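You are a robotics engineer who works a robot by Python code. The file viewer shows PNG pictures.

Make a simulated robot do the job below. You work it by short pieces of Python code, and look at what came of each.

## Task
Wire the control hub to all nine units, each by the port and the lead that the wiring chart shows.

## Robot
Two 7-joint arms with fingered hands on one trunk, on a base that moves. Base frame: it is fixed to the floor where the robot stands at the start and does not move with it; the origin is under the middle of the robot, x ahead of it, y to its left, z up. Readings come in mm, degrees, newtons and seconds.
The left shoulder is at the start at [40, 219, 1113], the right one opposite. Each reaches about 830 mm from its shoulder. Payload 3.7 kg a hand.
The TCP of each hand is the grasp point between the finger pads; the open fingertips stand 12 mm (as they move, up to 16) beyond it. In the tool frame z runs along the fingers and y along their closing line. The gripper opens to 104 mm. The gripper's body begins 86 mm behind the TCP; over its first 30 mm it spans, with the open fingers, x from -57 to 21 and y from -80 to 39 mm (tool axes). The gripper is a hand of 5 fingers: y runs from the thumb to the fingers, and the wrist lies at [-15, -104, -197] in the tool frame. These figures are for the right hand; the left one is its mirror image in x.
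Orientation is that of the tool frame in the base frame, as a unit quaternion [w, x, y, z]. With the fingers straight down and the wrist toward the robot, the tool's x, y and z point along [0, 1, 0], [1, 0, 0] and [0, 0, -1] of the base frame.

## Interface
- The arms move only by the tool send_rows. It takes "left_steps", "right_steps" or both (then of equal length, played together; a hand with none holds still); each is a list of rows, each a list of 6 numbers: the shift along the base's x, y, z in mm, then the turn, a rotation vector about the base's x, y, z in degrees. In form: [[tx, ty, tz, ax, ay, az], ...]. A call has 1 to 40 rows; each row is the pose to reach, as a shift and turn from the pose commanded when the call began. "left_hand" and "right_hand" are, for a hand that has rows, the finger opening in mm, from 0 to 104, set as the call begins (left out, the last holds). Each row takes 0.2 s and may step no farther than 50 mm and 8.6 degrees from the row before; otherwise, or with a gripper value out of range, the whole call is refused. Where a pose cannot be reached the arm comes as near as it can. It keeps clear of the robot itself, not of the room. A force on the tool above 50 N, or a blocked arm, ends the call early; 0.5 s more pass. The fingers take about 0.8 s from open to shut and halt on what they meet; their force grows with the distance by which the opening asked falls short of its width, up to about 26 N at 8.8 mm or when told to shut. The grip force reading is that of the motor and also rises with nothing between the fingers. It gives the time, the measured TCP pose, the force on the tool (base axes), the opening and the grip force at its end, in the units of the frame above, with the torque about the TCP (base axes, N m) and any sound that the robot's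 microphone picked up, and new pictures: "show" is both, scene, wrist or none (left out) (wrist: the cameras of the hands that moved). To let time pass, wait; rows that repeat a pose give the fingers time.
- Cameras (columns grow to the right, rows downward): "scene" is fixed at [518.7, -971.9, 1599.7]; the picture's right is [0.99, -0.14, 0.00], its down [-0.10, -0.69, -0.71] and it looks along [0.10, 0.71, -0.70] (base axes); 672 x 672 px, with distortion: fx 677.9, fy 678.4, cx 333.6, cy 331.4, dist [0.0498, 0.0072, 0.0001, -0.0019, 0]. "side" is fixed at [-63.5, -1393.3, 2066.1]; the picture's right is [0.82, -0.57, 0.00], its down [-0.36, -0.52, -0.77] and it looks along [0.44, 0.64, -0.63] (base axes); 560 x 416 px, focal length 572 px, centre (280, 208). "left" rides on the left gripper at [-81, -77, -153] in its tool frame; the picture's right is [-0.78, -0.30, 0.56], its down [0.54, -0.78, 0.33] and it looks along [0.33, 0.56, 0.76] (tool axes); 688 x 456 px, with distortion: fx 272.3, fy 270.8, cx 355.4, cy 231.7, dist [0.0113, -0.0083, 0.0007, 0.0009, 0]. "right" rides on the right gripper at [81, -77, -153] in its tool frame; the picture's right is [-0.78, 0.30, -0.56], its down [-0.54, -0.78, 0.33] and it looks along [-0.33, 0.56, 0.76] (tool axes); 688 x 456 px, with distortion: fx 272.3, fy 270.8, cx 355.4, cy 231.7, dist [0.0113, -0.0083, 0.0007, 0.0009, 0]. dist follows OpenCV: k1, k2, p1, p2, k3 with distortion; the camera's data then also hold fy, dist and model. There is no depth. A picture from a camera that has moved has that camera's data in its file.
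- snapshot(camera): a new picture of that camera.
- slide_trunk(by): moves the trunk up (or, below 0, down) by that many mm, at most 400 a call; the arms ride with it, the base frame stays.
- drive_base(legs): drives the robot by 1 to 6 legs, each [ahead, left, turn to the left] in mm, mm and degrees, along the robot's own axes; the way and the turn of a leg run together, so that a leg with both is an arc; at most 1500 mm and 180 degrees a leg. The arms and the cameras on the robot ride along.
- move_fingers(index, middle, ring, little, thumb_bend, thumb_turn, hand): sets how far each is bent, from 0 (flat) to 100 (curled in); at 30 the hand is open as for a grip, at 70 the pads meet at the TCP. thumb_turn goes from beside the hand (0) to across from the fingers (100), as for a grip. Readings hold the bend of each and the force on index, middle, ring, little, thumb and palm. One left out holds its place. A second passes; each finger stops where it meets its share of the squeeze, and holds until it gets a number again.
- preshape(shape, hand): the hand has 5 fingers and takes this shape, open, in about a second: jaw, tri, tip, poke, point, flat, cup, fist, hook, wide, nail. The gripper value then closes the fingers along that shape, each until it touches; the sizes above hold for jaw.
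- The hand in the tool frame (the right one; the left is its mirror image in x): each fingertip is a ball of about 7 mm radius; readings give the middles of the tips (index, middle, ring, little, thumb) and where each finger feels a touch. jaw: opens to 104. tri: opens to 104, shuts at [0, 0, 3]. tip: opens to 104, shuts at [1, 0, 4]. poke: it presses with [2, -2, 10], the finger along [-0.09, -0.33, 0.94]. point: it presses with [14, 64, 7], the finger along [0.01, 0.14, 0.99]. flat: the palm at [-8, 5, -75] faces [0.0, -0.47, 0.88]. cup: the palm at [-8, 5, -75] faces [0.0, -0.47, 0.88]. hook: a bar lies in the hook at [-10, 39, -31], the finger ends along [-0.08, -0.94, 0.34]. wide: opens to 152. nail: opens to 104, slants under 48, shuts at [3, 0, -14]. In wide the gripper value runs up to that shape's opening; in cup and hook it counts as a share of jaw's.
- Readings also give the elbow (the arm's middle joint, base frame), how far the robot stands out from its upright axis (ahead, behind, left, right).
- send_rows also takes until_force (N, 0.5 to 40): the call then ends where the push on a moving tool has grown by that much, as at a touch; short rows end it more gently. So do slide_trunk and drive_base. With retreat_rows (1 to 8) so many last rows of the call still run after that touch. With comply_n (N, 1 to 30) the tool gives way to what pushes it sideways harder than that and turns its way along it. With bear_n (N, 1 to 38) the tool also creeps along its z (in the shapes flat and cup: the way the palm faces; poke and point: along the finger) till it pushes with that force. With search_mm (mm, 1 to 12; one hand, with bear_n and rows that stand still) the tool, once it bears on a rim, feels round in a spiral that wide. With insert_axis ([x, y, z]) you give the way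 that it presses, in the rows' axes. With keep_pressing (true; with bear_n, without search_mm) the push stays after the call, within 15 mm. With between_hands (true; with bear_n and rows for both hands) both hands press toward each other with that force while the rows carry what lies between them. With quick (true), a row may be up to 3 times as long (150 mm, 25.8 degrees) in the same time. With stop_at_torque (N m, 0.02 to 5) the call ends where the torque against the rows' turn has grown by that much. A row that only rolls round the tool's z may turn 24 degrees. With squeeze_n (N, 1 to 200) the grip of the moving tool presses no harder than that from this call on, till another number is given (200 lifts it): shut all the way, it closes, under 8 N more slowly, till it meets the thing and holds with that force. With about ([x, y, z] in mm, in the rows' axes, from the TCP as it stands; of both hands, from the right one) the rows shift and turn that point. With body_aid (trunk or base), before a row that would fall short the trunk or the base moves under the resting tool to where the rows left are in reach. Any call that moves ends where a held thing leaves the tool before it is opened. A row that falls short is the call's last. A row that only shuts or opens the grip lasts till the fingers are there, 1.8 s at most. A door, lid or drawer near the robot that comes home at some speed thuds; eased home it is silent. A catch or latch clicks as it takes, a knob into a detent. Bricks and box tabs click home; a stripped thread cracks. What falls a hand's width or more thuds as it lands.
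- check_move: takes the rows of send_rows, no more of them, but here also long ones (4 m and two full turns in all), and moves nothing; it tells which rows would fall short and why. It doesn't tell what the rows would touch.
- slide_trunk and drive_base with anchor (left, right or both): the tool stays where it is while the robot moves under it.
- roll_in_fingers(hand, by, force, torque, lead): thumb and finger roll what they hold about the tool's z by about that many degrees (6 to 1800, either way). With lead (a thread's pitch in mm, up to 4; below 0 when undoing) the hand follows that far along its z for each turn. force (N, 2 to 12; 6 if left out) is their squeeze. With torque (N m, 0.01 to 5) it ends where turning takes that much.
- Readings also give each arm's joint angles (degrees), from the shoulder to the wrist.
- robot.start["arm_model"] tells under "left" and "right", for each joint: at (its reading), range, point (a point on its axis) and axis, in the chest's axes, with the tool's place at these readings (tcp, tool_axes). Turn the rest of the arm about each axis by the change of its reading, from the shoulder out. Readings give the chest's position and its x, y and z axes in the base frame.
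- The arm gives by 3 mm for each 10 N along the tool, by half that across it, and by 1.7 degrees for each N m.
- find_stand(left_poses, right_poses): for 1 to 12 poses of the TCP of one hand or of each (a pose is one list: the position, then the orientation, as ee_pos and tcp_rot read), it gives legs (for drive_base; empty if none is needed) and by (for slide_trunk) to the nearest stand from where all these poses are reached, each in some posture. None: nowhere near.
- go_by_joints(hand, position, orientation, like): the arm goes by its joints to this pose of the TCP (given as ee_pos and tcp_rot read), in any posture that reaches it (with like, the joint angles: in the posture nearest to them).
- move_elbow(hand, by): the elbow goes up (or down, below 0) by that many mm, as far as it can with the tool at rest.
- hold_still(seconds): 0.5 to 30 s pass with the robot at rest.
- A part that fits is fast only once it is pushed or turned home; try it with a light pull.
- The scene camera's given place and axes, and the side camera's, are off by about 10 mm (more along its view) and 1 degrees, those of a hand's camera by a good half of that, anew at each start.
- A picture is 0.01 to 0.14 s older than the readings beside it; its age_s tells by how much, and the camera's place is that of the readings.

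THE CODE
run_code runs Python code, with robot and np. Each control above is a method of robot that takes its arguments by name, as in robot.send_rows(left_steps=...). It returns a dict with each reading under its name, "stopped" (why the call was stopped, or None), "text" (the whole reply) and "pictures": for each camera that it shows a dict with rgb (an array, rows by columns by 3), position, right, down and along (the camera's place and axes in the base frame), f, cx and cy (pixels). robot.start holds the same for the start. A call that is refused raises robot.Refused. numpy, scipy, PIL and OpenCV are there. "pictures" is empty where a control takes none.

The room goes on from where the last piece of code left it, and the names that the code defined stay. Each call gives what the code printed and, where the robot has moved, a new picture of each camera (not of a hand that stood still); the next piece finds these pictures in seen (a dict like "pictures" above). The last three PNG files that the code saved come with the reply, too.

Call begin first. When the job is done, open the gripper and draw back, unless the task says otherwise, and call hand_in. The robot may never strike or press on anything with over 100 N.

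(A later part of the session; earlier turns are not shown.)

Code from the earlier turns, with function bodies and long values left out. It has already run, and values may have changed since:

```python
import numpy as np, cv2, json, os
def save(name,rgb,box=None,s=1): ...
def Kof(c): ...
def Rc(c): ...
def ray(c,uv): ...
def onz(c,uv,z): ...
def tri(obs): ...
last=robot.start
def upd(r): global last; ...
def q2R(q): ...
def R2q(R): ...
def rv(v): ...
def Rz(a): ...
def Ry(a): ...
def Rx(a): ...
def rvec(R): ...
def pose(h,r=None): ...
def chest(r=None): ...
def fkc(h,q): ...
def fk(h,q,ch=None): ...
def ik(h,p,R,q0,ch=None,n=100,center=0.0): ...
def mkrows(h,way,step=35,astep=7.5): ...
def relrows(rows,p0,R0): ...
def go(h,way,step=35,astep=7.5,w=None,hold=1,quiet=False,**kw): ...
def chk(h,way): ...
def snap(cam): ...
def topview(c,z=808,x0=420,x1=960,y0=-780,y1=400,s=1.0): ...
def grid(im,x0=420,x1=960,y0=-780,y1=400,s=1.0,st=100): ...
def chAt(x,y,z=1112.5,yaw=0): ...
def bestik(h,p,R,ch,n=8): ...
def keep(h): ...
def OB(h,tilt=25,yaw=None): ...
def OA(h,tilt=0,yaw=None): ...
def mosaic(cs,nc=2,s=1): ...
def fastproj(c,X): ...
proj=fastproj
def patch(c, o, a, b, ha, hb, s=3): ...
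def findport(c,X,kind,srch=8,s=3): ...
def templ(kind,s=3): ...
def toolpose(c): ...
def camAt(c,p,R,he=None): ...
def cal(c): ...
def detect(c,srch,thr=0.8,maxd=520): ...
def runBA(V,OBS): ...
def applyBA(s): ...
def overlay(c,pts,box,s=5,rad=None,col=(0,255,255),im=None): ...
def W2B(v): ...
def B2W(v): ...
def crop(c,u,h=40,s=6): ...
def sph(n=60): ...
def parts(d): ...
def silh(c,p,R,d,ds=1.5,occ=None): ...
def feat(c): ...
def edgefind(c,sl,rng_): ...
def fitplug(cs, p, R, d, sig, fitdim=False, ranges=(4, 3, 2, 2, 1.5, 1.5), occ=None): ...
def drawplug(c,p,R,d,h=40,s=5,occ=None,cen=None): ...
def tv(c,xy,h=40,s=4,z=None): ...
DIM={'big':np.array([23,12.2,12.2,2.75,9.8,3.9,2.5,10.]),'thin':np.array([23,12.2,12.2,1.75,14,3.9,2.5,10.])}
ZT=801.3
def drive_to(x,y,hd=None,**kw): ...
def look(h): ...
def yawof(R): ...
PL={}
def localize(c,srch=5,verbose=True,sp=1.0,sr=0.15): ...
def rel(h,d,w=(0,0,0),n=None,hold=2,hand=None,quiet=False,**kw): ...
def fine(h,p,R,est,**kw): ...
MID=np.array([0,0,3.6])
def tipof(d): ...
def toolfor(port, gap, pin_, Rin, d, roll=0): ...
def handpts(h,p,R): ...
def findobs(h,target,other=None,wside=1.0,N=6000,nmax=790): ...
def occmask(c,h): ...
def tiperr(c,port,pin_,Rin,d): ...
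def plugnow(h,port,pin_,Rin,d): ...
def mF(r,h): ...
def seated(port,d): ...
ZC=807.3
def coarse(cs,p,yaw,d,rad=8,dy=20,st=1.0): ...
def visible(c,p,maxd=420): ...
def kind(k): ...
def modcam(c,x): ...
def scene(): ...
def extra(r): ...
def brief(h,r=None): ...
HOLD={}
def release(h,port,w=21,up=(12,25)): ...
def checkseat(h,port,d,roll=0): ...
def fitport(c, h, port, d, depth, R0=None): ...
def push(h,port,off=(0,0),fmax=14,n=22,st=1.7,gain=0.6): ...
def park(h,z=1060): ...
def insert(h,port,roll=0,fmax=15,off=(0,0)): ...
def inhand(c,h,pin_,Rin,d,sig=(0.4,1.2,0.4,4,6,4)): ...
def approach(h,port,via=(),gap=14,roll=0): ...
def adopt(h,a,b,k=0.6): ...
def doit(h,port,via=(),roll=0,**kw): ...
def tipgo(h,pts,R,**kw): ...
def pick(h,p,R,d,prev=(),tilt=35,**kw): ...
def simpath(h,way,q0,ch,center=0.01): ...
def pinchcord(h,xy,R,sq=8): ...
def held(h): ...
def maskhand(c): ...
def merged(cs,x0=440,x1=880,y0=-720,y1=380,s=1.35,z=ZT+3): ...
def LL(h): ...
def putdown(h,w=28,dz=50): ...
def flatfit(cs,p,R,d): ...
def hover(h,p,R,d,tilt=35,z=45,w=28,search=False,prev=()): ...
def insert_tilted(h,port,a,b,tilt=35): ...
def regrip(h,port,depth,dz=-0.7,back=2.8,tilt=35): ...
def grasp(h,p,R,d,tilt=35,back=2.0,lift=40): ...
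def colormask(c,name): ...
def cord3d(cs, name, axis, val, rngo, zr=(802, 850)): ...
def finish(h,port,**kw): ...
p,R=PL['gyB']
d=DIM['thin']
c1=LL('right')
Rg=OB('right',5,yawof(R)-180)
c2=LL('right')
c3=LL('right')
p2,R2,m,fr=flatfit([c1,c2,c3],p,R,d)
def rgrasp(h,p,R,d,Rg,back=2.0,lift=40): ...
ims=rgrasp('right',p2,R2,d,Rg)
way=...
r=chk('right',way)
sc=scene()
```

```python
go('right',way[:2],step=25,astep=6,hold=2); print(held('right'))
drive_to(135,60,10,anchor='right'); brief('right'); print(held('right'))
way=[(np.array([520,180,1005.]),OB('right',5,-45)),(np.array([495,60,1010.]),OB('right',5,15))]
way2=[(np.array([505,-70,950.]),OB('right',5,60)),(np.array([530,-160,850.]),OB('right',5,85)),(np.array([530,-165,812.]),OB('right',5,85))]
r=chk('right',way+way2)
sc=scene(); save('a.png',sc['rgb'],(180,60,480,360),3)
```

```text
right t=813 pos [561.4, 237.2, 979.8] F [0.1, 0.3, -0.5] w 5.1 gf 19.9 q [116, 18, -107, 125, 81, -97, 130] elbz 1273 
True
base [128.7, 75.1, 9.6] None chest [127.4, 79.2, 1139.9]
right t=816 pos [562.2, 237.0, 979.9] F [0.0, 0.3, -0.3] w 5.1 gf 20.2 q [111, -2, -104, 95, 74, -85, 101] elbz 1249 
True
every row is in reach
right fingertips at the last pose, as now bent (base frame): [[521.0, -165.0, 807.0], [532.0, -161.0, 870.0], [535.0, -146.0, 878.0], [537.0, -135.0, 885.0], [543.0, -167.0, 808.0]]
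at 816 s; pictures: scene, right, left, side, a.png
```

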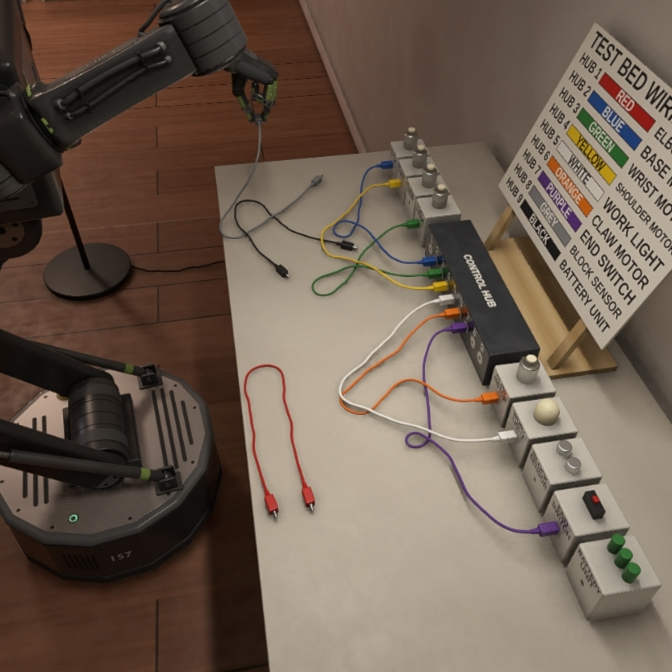

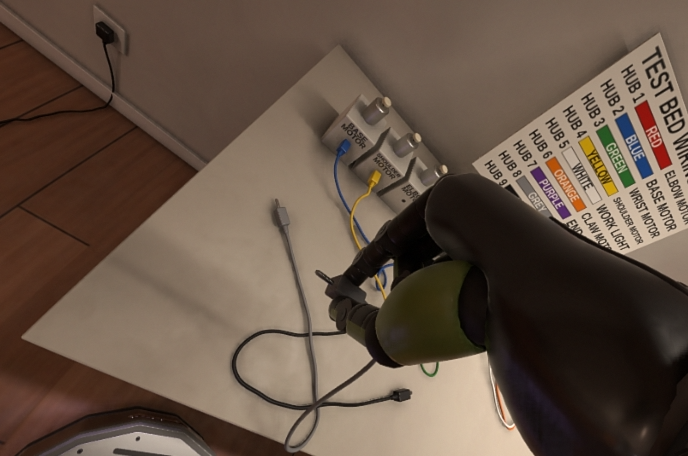

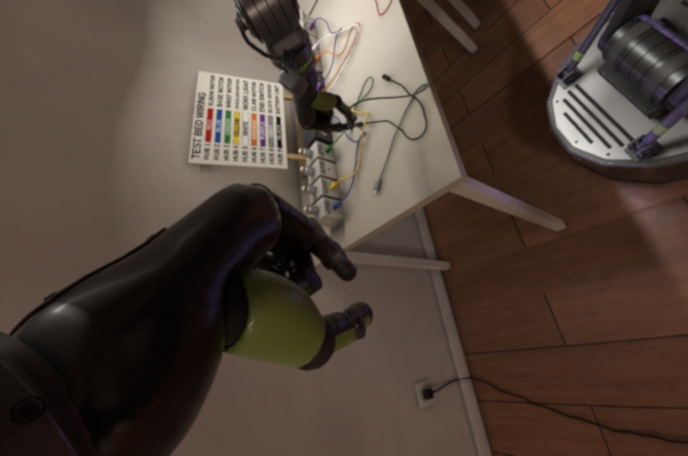

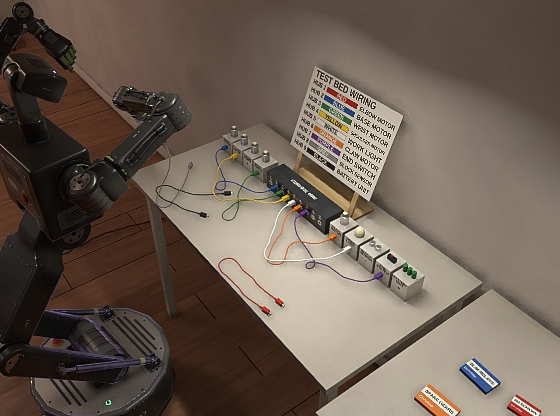

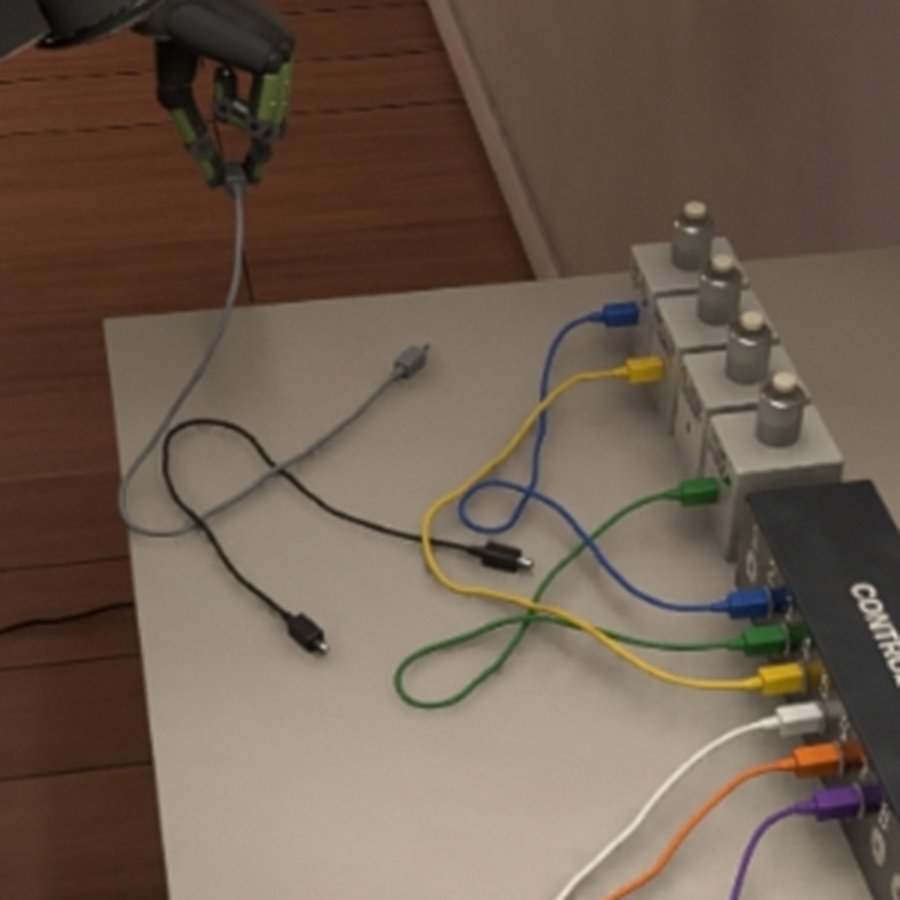

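```python
way=[(np.array([510,180,1005.]),OB('right',5,-45)),(np.array([470,60,1005.]),OB('right',5,15)),(np.array([485,-60,950.]),OB('right',5,60))]
r=chk('right',way+way2[1:])
if 'every row' in r['text']:
    go('right',way,step=25,astep=6,hold=3); print(held('right'))
sc=scene(); save('a.png',sc['rgb'],(180,60,480,360),3)
```

```text
every row is in reach
right fingertips at the last pose, as now bent (base frame): [[521.0, -165.0, 807.0], [532.0, -161.0, 870.0], [535.0, -146.0, 878.0], [537.0, -135.0, 885.0], [543.0, -167.0, 808.0]]
right t=823 pos [485.7, -62.5, 948.5] F [-0.5, 0.1, -0.2] w 4.9 gf 19.8 q [91, 60, -90, 113, 128, -85, -91] elbz 1148 
True
at 823 s; pictures: scene, right, side, a.png
```

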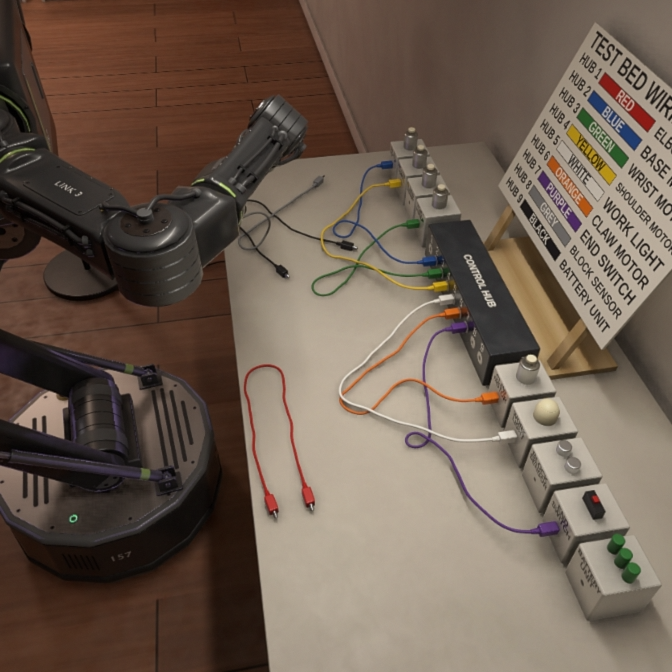

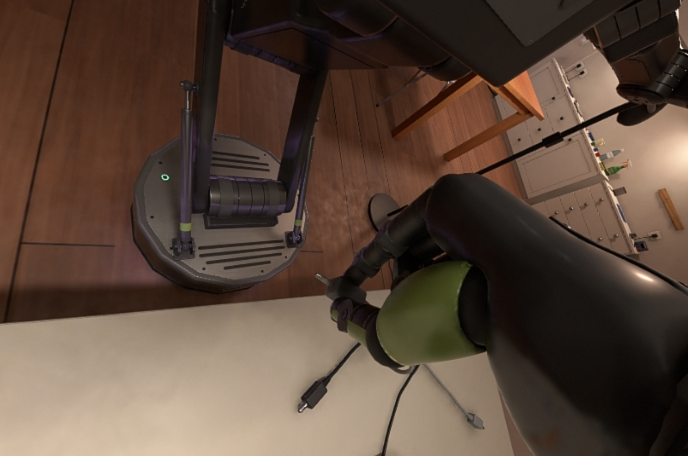

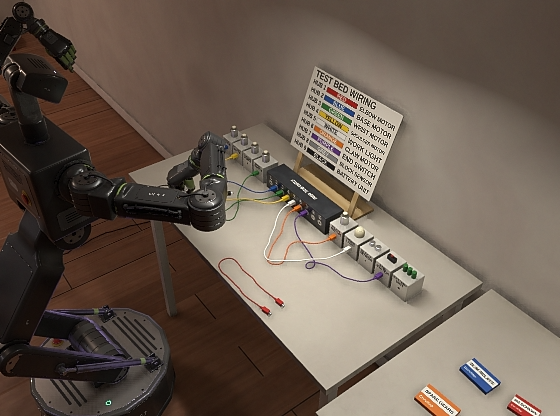

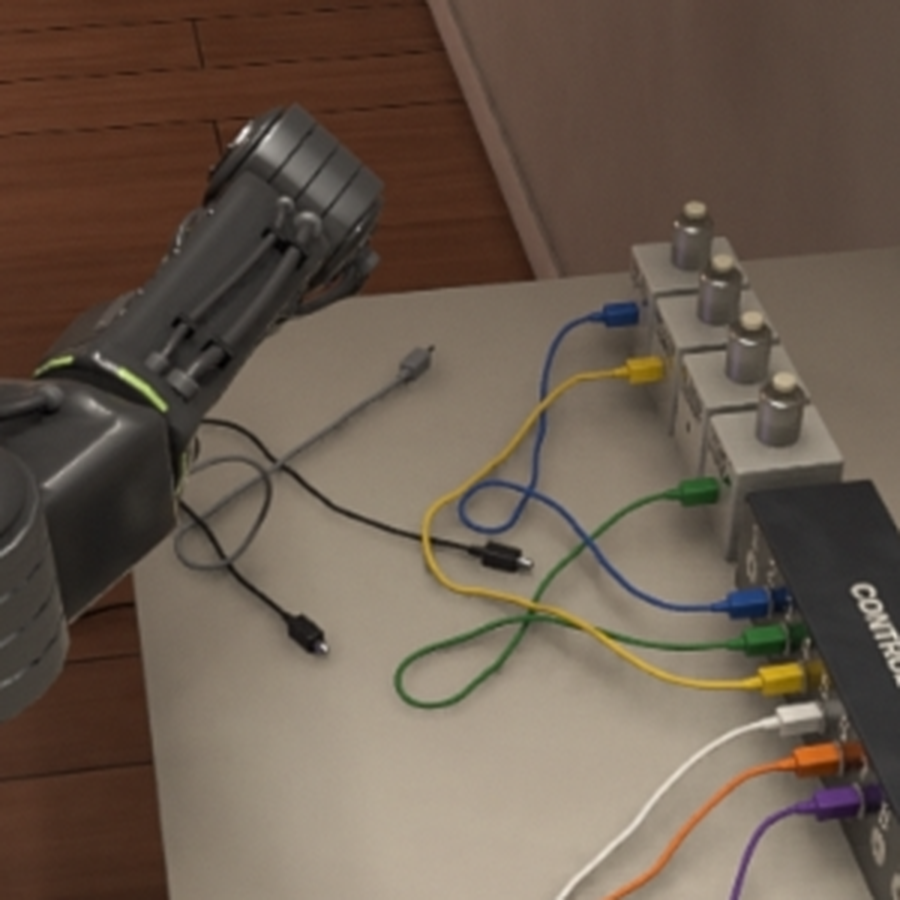

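```python
way=[(np.array([495,-130,890.]),OB('right',5,78)),(np.array([515,-160,845.]),OB('right',5,88))]
r=chk('right',way)
if 'every row' in r['text']:
    go('right',way,step=20,astep=6,hold=3); print(held('right'))
sc=scene(); save('a.png',sc['rgb'],(180,100,480,400),3)
cl=look('left'); save('b.png',cl['rgb'],(300,0,520,220),4)
```

```text
every row is in reach
right fingertips at the last pose, as now bent (base frame): [[505.0, -158.0, 841.0], [516.0, -154.0, 905.0], [519.0, -138.0, 912.0], [520.0, -127.0, 919.0], [527.0, -158.0, 842.0]]
right t=825 pos [513.8, -154.7, 847.3] F [0.5, -0.2, 0.6] w 4.9 gf 20.5 q [79, 60, -94, 99, 114, -98, -131] elbz 1108 
True
at 825 s; pictures: scene, right, side, a.png, b.png
```

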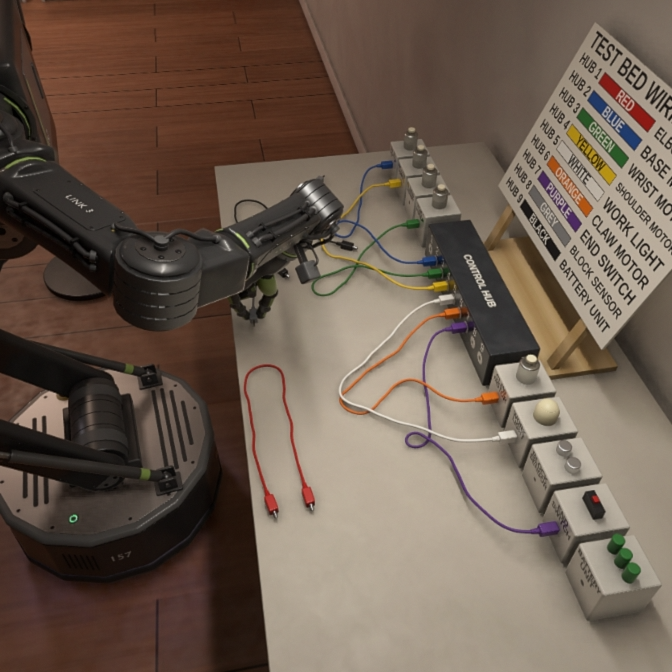

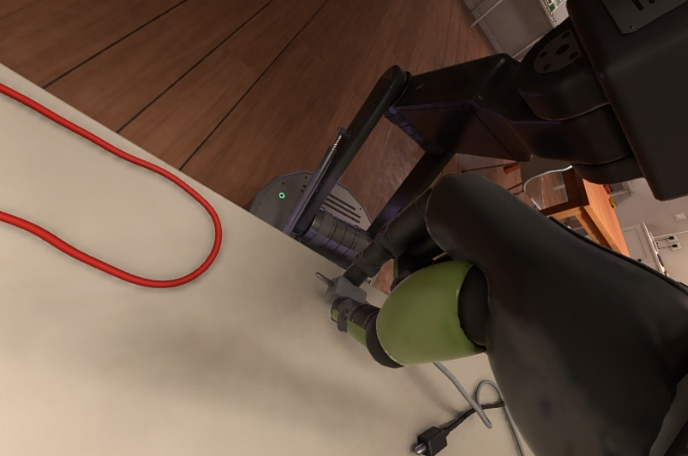

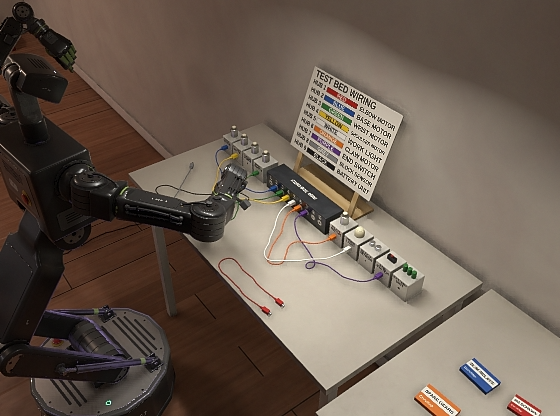

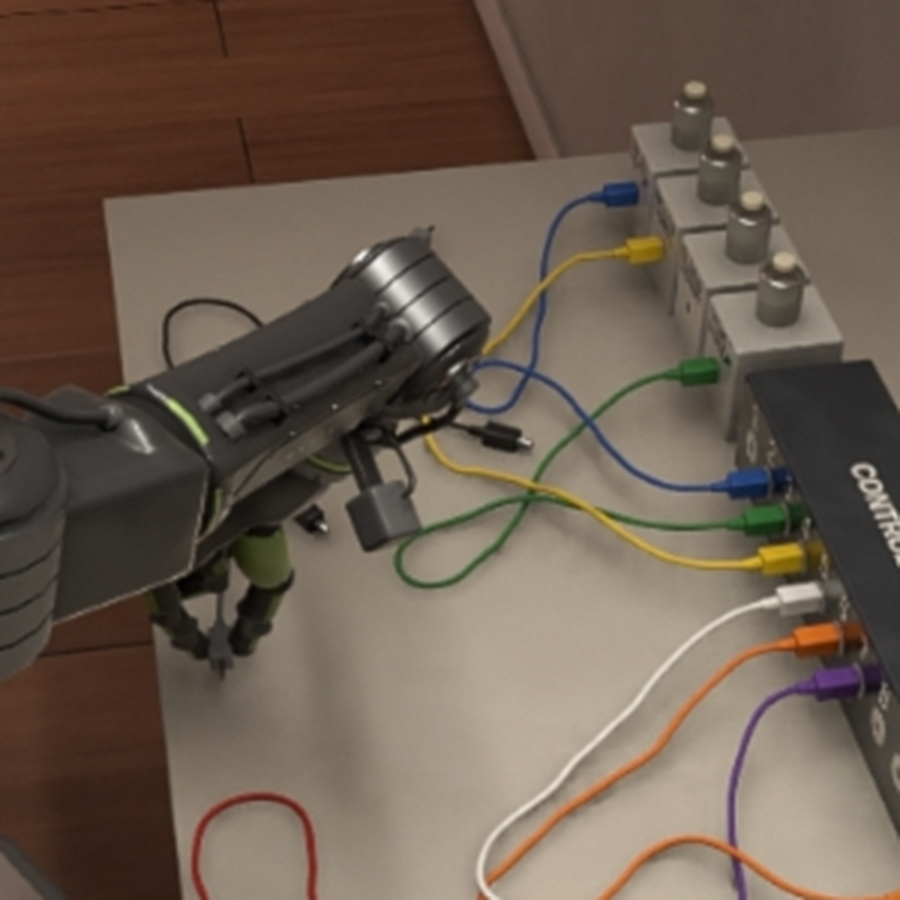

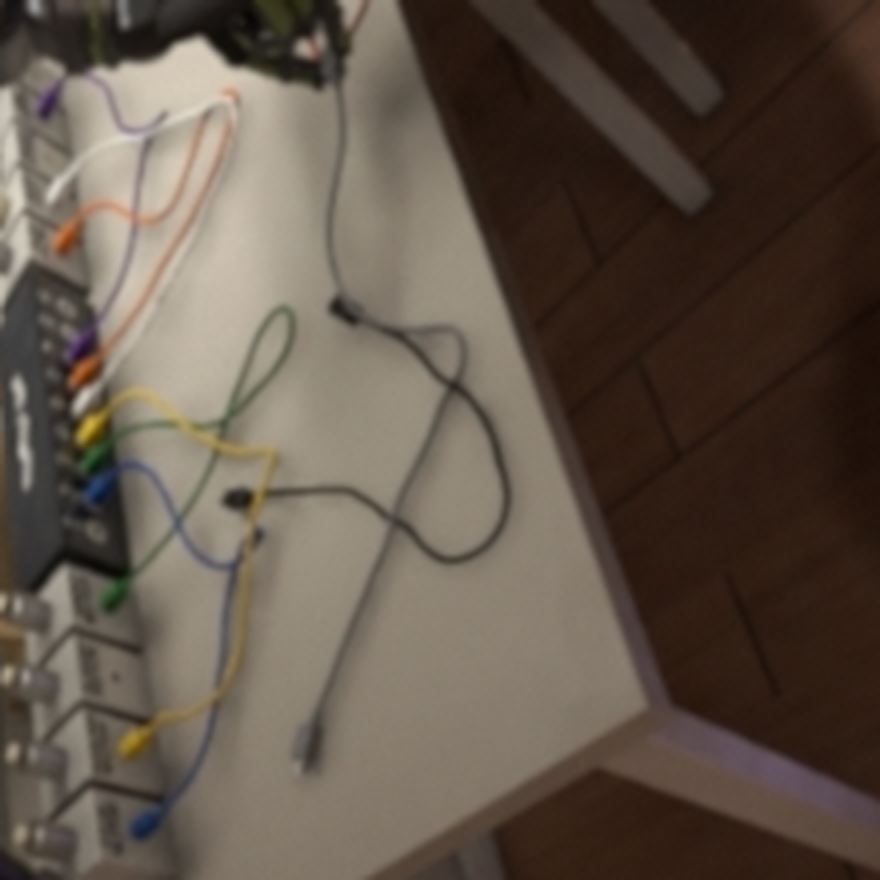

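```python
way=[(np.array([470,-180,860.]),OB('right',5,85)),(np.array([470,-215,850.]),OB('right',5,85))]
r=chk('right',way)
if 'every row' in r['text']:
    go('right',way,step=12,astep=6,hold=3); print(held('right'))
cl=look('left'); save('b.png',cl['rgb'],(300,0,520,220),4)
```

```text
every row is in reach
right fingertips at the last pose, as now bent (base frame): [[461.0, -218.0, 844.0], [472.0, -214.0, 908.0], [476.0, -199.0, 915.0], [478.0, -188.0, 922.0], [483.0, -219.0, 845.0]]
right t=828 pos [472.0, -218.3, 849.2] F [-0.1, 1.0, 0.1] w 4.9 gf 20.5 q [77, 74, -93, 107, 112, -99, -135] elbz 1122 
True
at 828 s; pictures: scene, right, side, b.png
```

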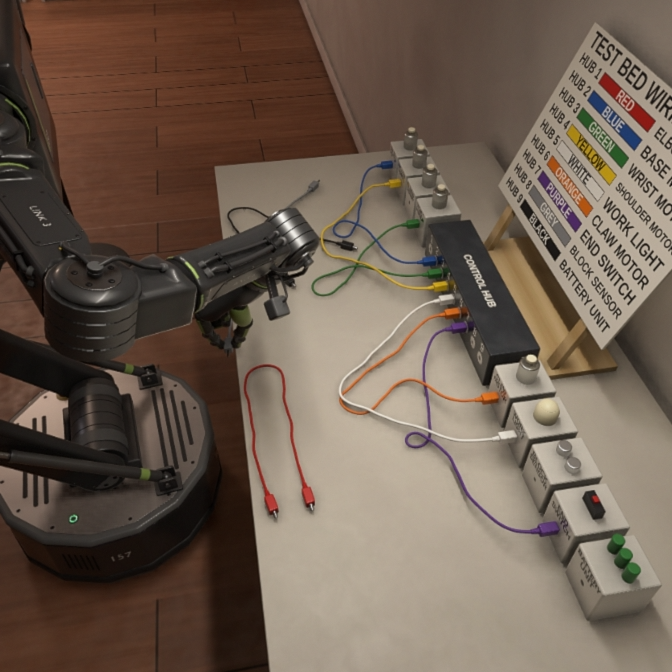

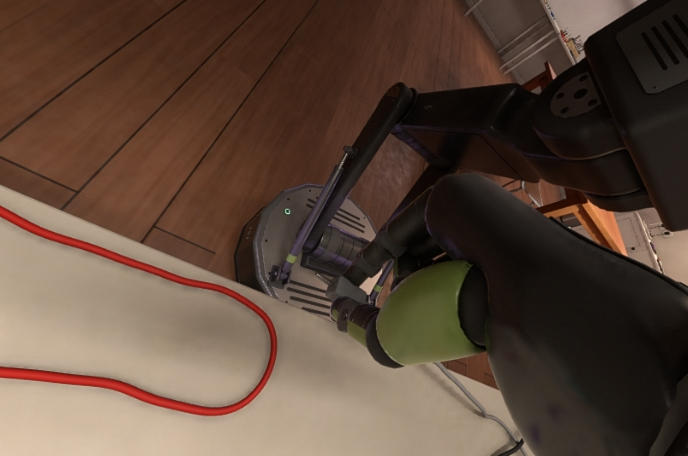

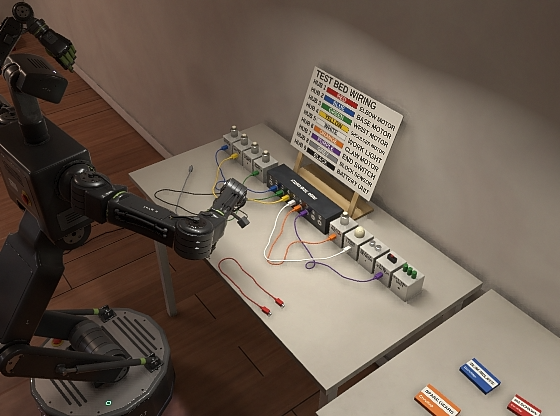

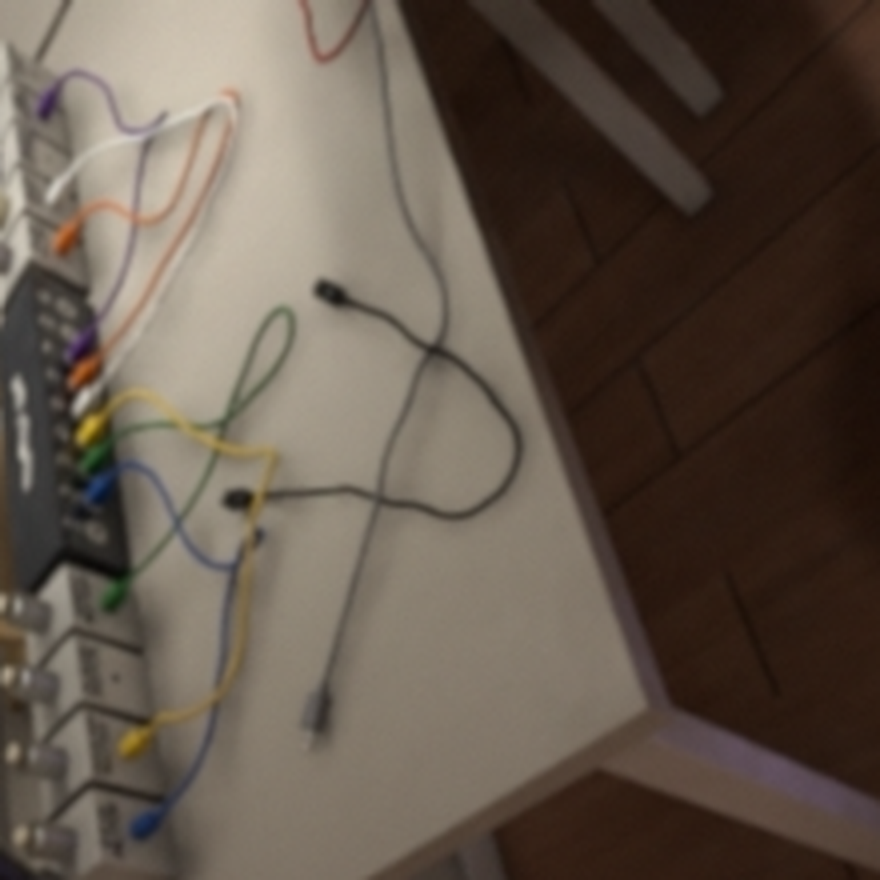

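```python
way=[(np.array([515,-190,835.]),OB('right',5,92)),(np.array([518,-188,822.]),OB('right',5,92))]
r=chk('right',way)
go('right',way,step=12,astep=4,hold=3); print(held('right'))
p0=putdown('right',w=28,dz=60); print(p0)
c=LL('right'); CGB=c
go('right',[(np.array([560,-200,960.]),OB('right',10,40)),(np.array([560,-330,1020.]),OB('right',20,0))])
sc=scene(); save('a.png',grid(topview(sc,808,440,900,-420,380,1.6),440,900,-420,380,1.6))
```

```text
every row is in reach
right fingertips at the last pose, as now bent (base frame): [[508.0, -188.0, 817.0], [518.0, -184.0, 880.0], [520.0, -168.0, 888.0], [520.0, -157.0, 895.0], [529.0, -187.0, 818.0]]
right t=830 pos [518.4, -188.7, 821.0] F [0.0, -0.8, -0.1] w 4.9 gf 19.8 q [81, 62, -100, 96, 112, -97, -141] elbz 1111 
True
   >> stopped in row 8 (right hand): the force on the tool changed by as much as was asked; the commanded pose now lies on the row's line, as far along as the tool got
right t=836 pos [517.4, -185.8, 873.7] F [-0.4, 0.2, 0.2] w 29.9 gf 0.1 q [85, 64, -96, 99, 115, -103, -137] elbz 1125 
[ 516.4 -188.4  812.9]
right t=840 pos [559.2, -332.7, 1020.7] F [-0.9, 0.4, -0.7] w 29.9 gf 0.1 q [95, 100, -82, 97, 126, -81, -88] elbz 1140
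at 840 s; pictures: scene, right, side, a.png
```

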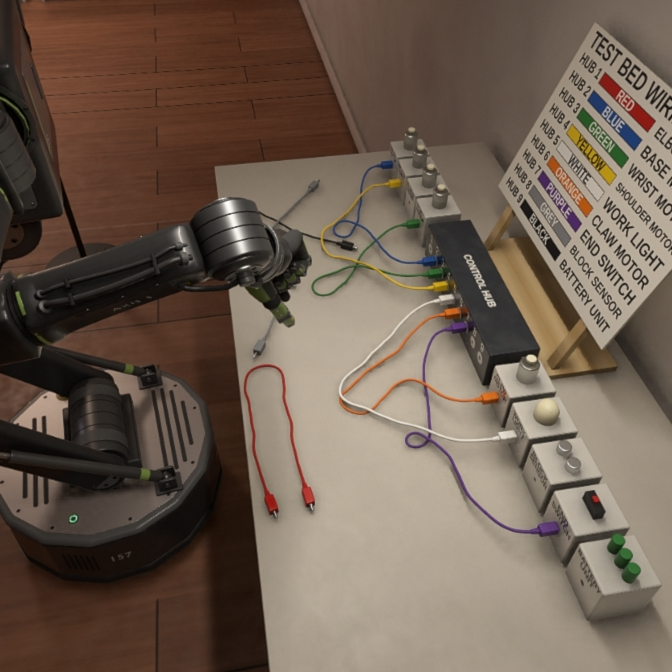

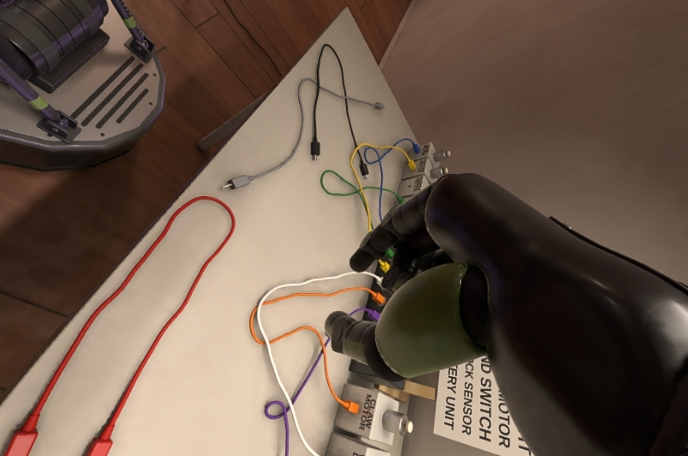

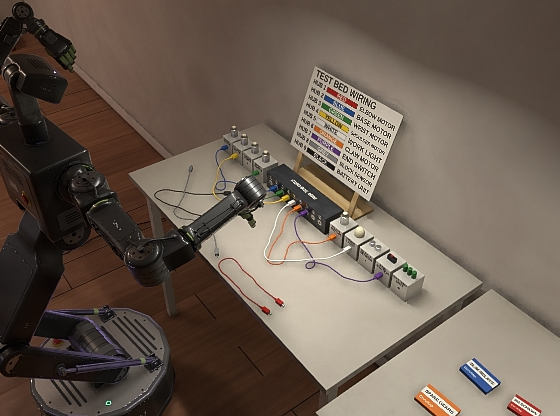

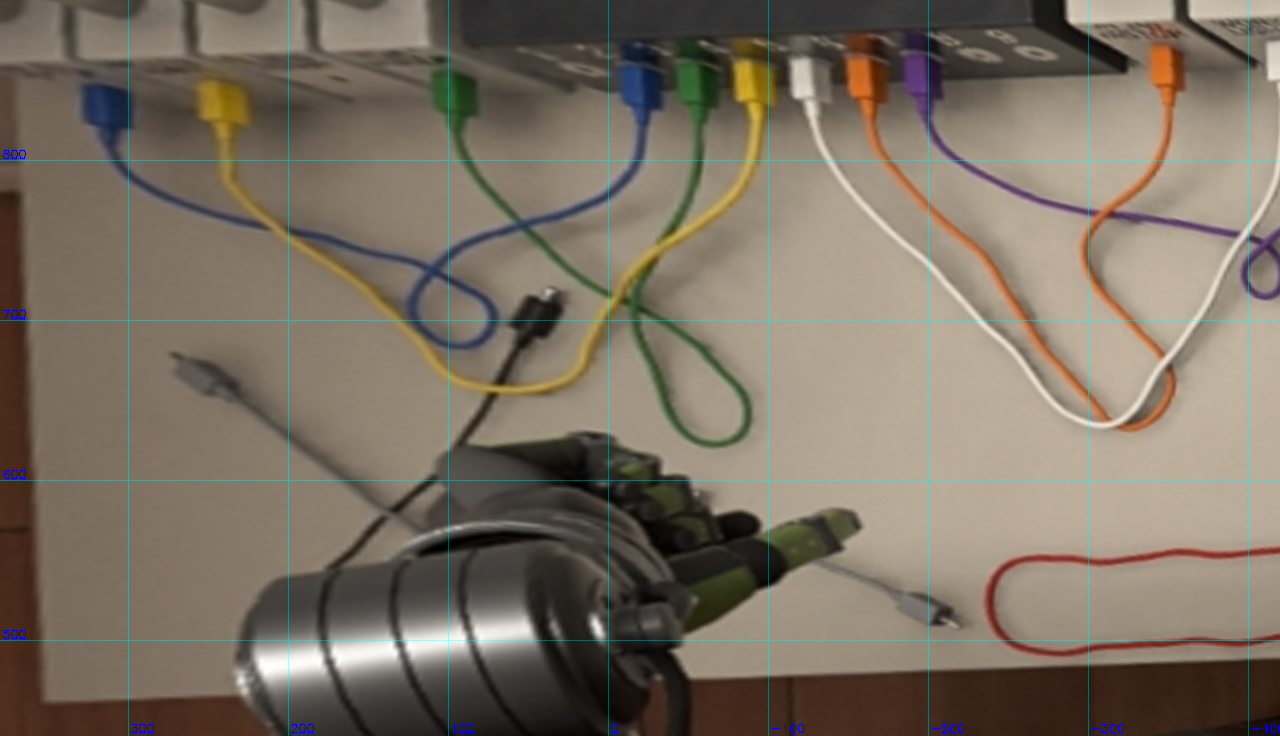

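```python
go('right',[(np.array([560,-130,930.]),OB('right',25,0))],hold=3); V1=LL('right')
go('right',[(np.array([650,-60,900.]),OB('right',35,-10))],hold=3); V2=LL('right')
go('right',[(np.array([660,0,870.]),OB('right',35,-30))],hold=3); V3=LL('right')
save('a.png',V1['rgb'],(100,0,500,330),2.5); save('b.png',V2['rgb'],(100,0,500,330),2.5); save('c.png',V3['rgb'],(100,0,500,330),2.5)
```

```text
right t=842 pos [557.9, -129.0, 927.2] F [0.4, -0.7, -0.1] w 29.9 gf 0.0 q [84, 89, -90, 128, 98, -43, -54] elbz 1139 
right t=844 pos [653.2, -60.5, 899.0] F [0.0, 0.4, 0.6] w 29.9 gf 0.1 q [77, 68, -90, 120, 56, -38, -16] elbz 1114 
right t=846 pos [658.7, 1.5, 869.2] F [0.5, 0.0, 0.3] w 29.9 gf 0.1 q [69, 49, -85, 119, 28, -64, 20] elbz 1063
at 846 s; pictures: scene, right, side, a.png, b.png, c.png
```

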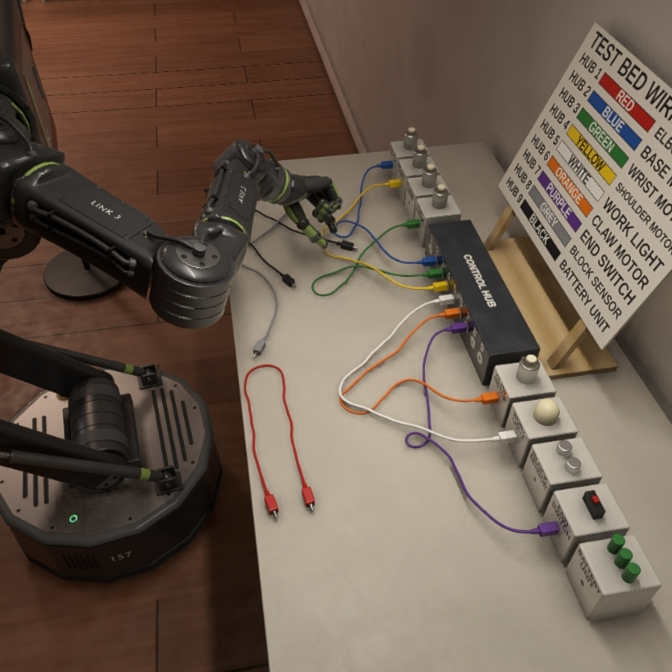

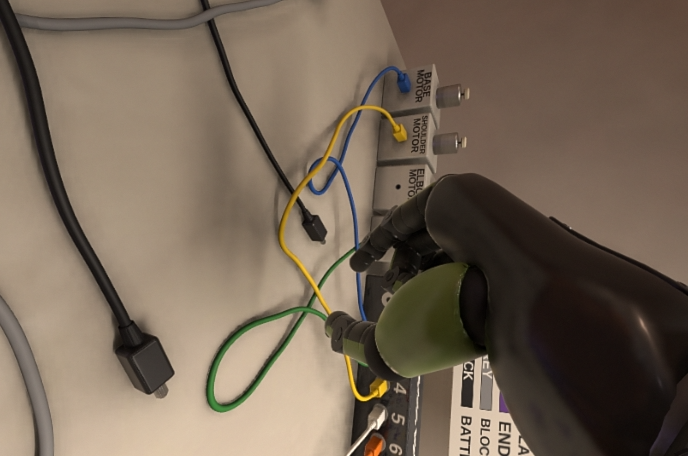

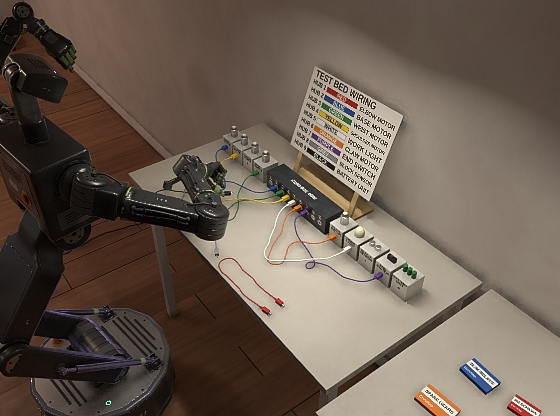

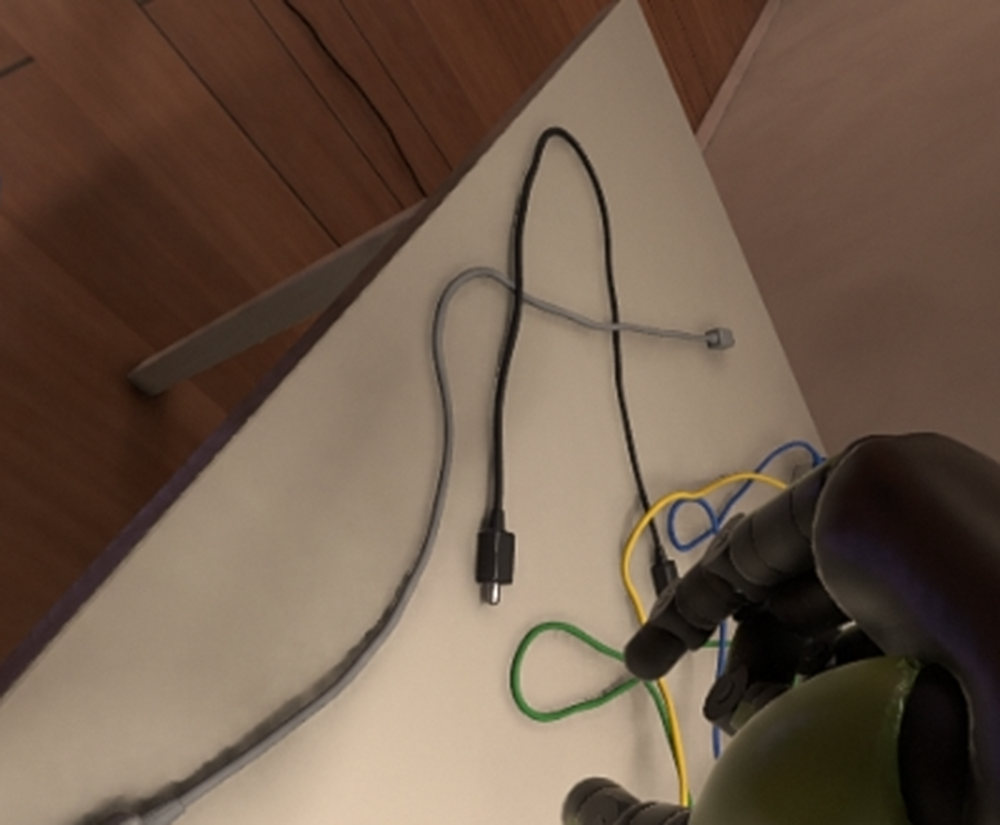

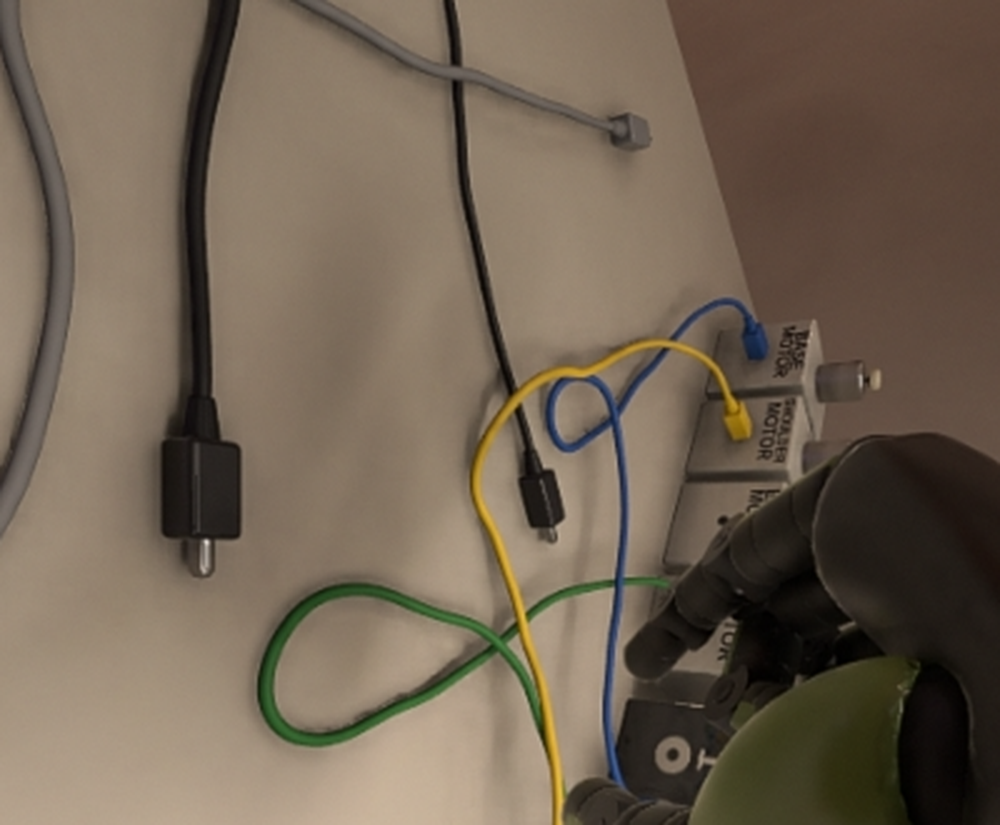

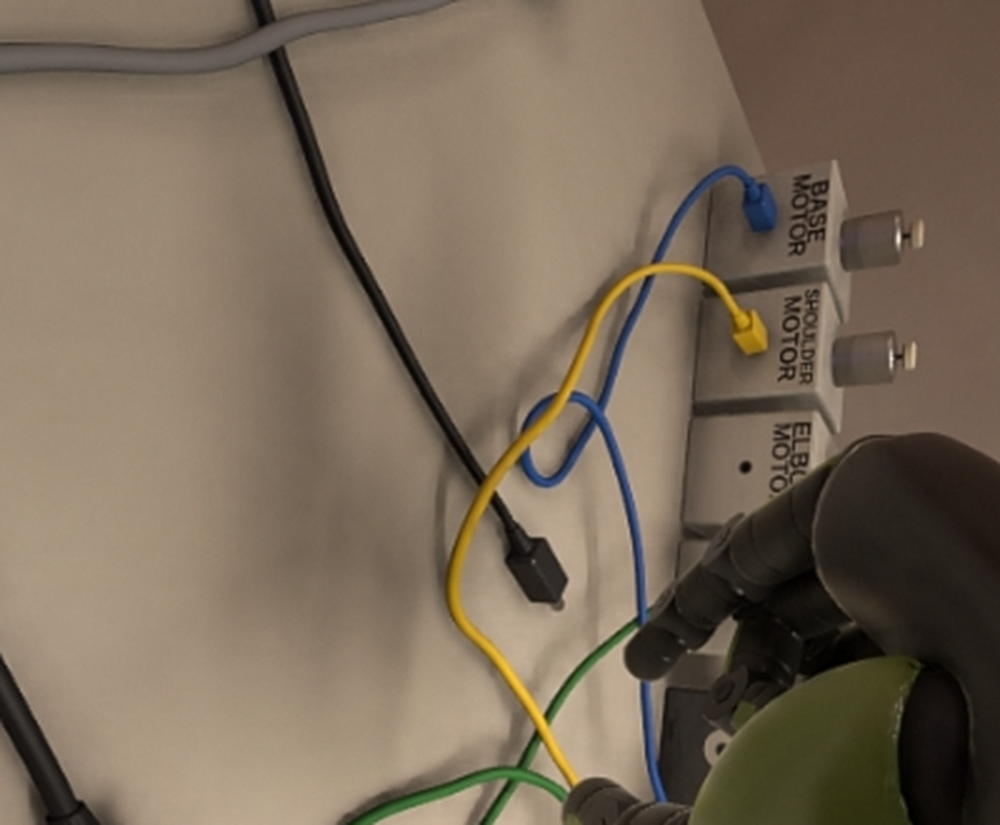

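```python
def ypix(c):
    im=c['rgb'].astype(float); r,g,b=im[...,0],im[...,1],im[...,2]
    m=((r-b)/(r+10)>0.6)&(g/(r+1)>0.6)&(g/(r+1)<0.95)&(r>70)
    return m.astype(np.uint8)
from scipy import ndimage as ndi
def ridge(c):
    m=ypix(c); m=cv2.resize(m.astype(np.float32),None,fx=1,fy=1)
    return ndi.distance_transform_edt(m>0.5)-ndi.distance_transform_edt(m<0.5)
cs=[V1,V2,V3,sc]
RS=[cv2.GaussianBlur(ridge(c).astype(np.float32),(0,0),0.7) for c in cs]
for y in range(10,120,10):
    xs=np.arange(630,720,0.5); zs=np.arange(801,835,0.5); X,Z=np.meshgrid(xs,zs)
    P=np.c_[X.ravel(),np.full(X.size,y),Z.ravel()]; s=0
    for c,Rm in zip(cs,RS):
        U=proj(c,P); s=s+ndi.map_coordinates(Rm,[U[:,1],U[:,0]],order=1)*np.linalg.norm(P-c['position'],axis=1)/c['f']
    j=s.argmax(); print(y,P[j],round(s[j],1))
for k,p,yw,d in [('bkA',[703,46.6],-31,'big'),('bkB',[585,-25],-50,'big'),('gyA',[668,256],50,'thin'),('gyB',[518,-200],-108,'thin')]:
    css=[V1,V2,V3] if k!='gyB' else [CGB,V1]
    css=[c for c in css if 20<proj(c,np.array([[*p,ZC]]))[0,0]<660 and 20<proj(c,np.array([[*p,ZC]]))[0,1]<440]
    p_,R_=coarse(css+[sc] if k!='bkB' else css,np.array([*p,ZC]),yw,DIM[d],rad=12,dy=16)
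    p_,R_,m,fr=flatfit(css,p_,R_,DIM[d]); PL[k]=(p_,R_); print(k,p_,yawof(R_),m,fr,len(css))
save('a.png',mosaic([drawplug(V2,*PL['bkB'],DIM['big'],70,3),drawplug(V3,*PL['bkA'],DIM['big'],42,5),drawplug(V2,*PL['gyA'],DIM['thin'],30,7)]))
save('b.png',merged([V1,V2,V3,CGB],440,860,-300,380,1.8))
```

```text
10 [704.5  10.  801. ] -14.6
20 [635.   20.  832.5] -18.7
30 [643.5  30.  822.5] -13.4
40 [645.5  40.  822.5] -9.2
50 [650.   50.  819.5] -2.2
60 [653.5  60.  818.5] 3.5
70 [662.5  70.  810. ] -2.8
80 [667.5  80.  809. ] -11.4
90 [674.5  90.  805.5] -20.6
100 [682. 100. 801.] -30.9
110 [688.5 110.  819. ] -40.1
bkA [701.47  46.34 807.3 ] -31.793357449843125 0.17685662025372384 0.9256756756756757 3
bkB [582.36 -37.67 807.29] -58.742158549688696 0.21983781889437487 0.8657718120805369 3
gyA [663.88 253.14 807.3 ] 50.79921696417738 0.18140263155522246 1.0 2
gyB [ 520.53 -195.57  807.31] -118.50948385194701 0.5030849060335464 0.5701754385964912 2
at 846 s; pictures: a.png, b.png
```

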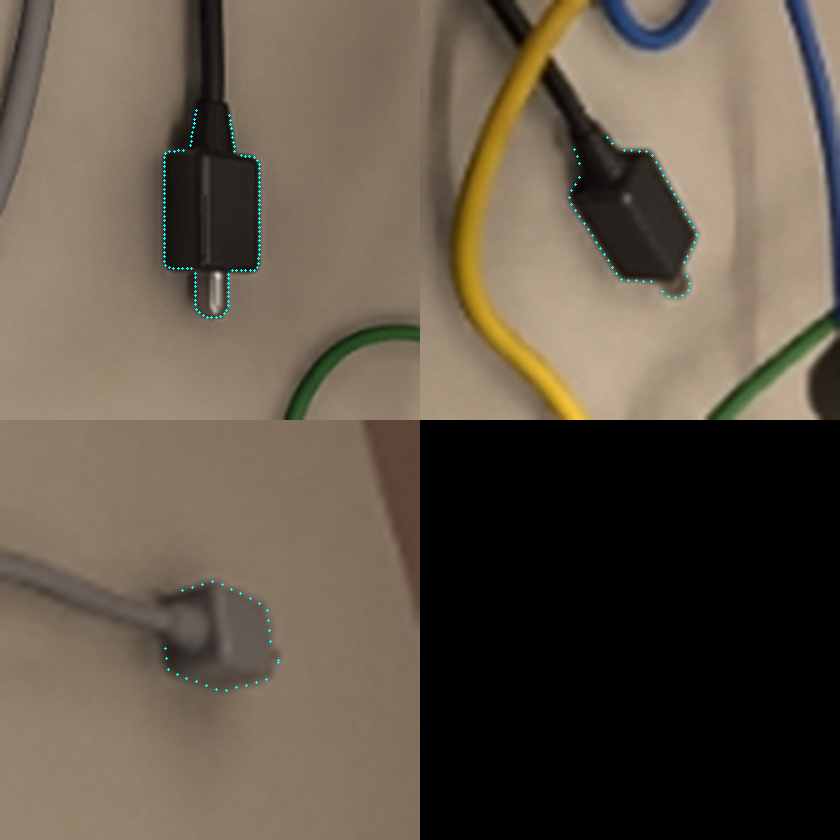

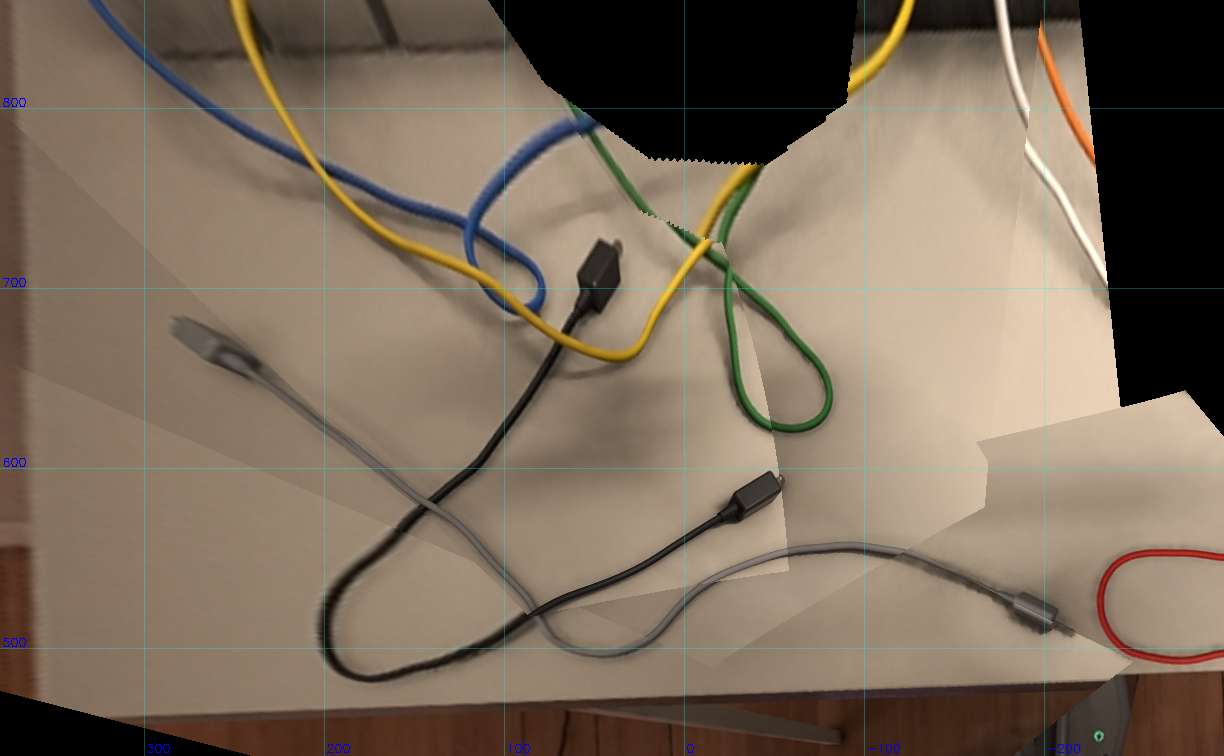

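```python
p,R=PL['bkB']; d=DIM['big']
for tl in (10,25):
    way=[(np.array([620,-30,930.]),OB('right',tl,-50)),(p+[0,0,45],OB('right',tl,-58)),(p,OB('right',tl,-58)),(p+[-10,20,70],OB('right',tl,-62)),(np.array([530,90,900.]),OB('right',tl,-78)),(np.array([515,165,870.]),OB('right',tl,-85)),(np.array([512,155,812.]),OB('right',tl,-85))]
    chk('right',way)
```

```text
every row is in reach
right fingertips at the last pose, as now bent (base frame): [[534.0, 155.0, 811.0], [508.0, 153.0, 863.0], [506.0, 139.0, 874.0], [506.0, 128.0, 883.0], [490.0, 152.0, 812.0]]
every row is in reach
right fingertips at the last pose, as now bent (base frame): [[534.0, 154.0, 811.0], [507.0, 165.0, 861.0], [505.0, 155.0, 876.0], [504.0, 146.0, 887.0], [490.0, 151.0, 812.0]]
at 846 s; pictures: scene, side
```

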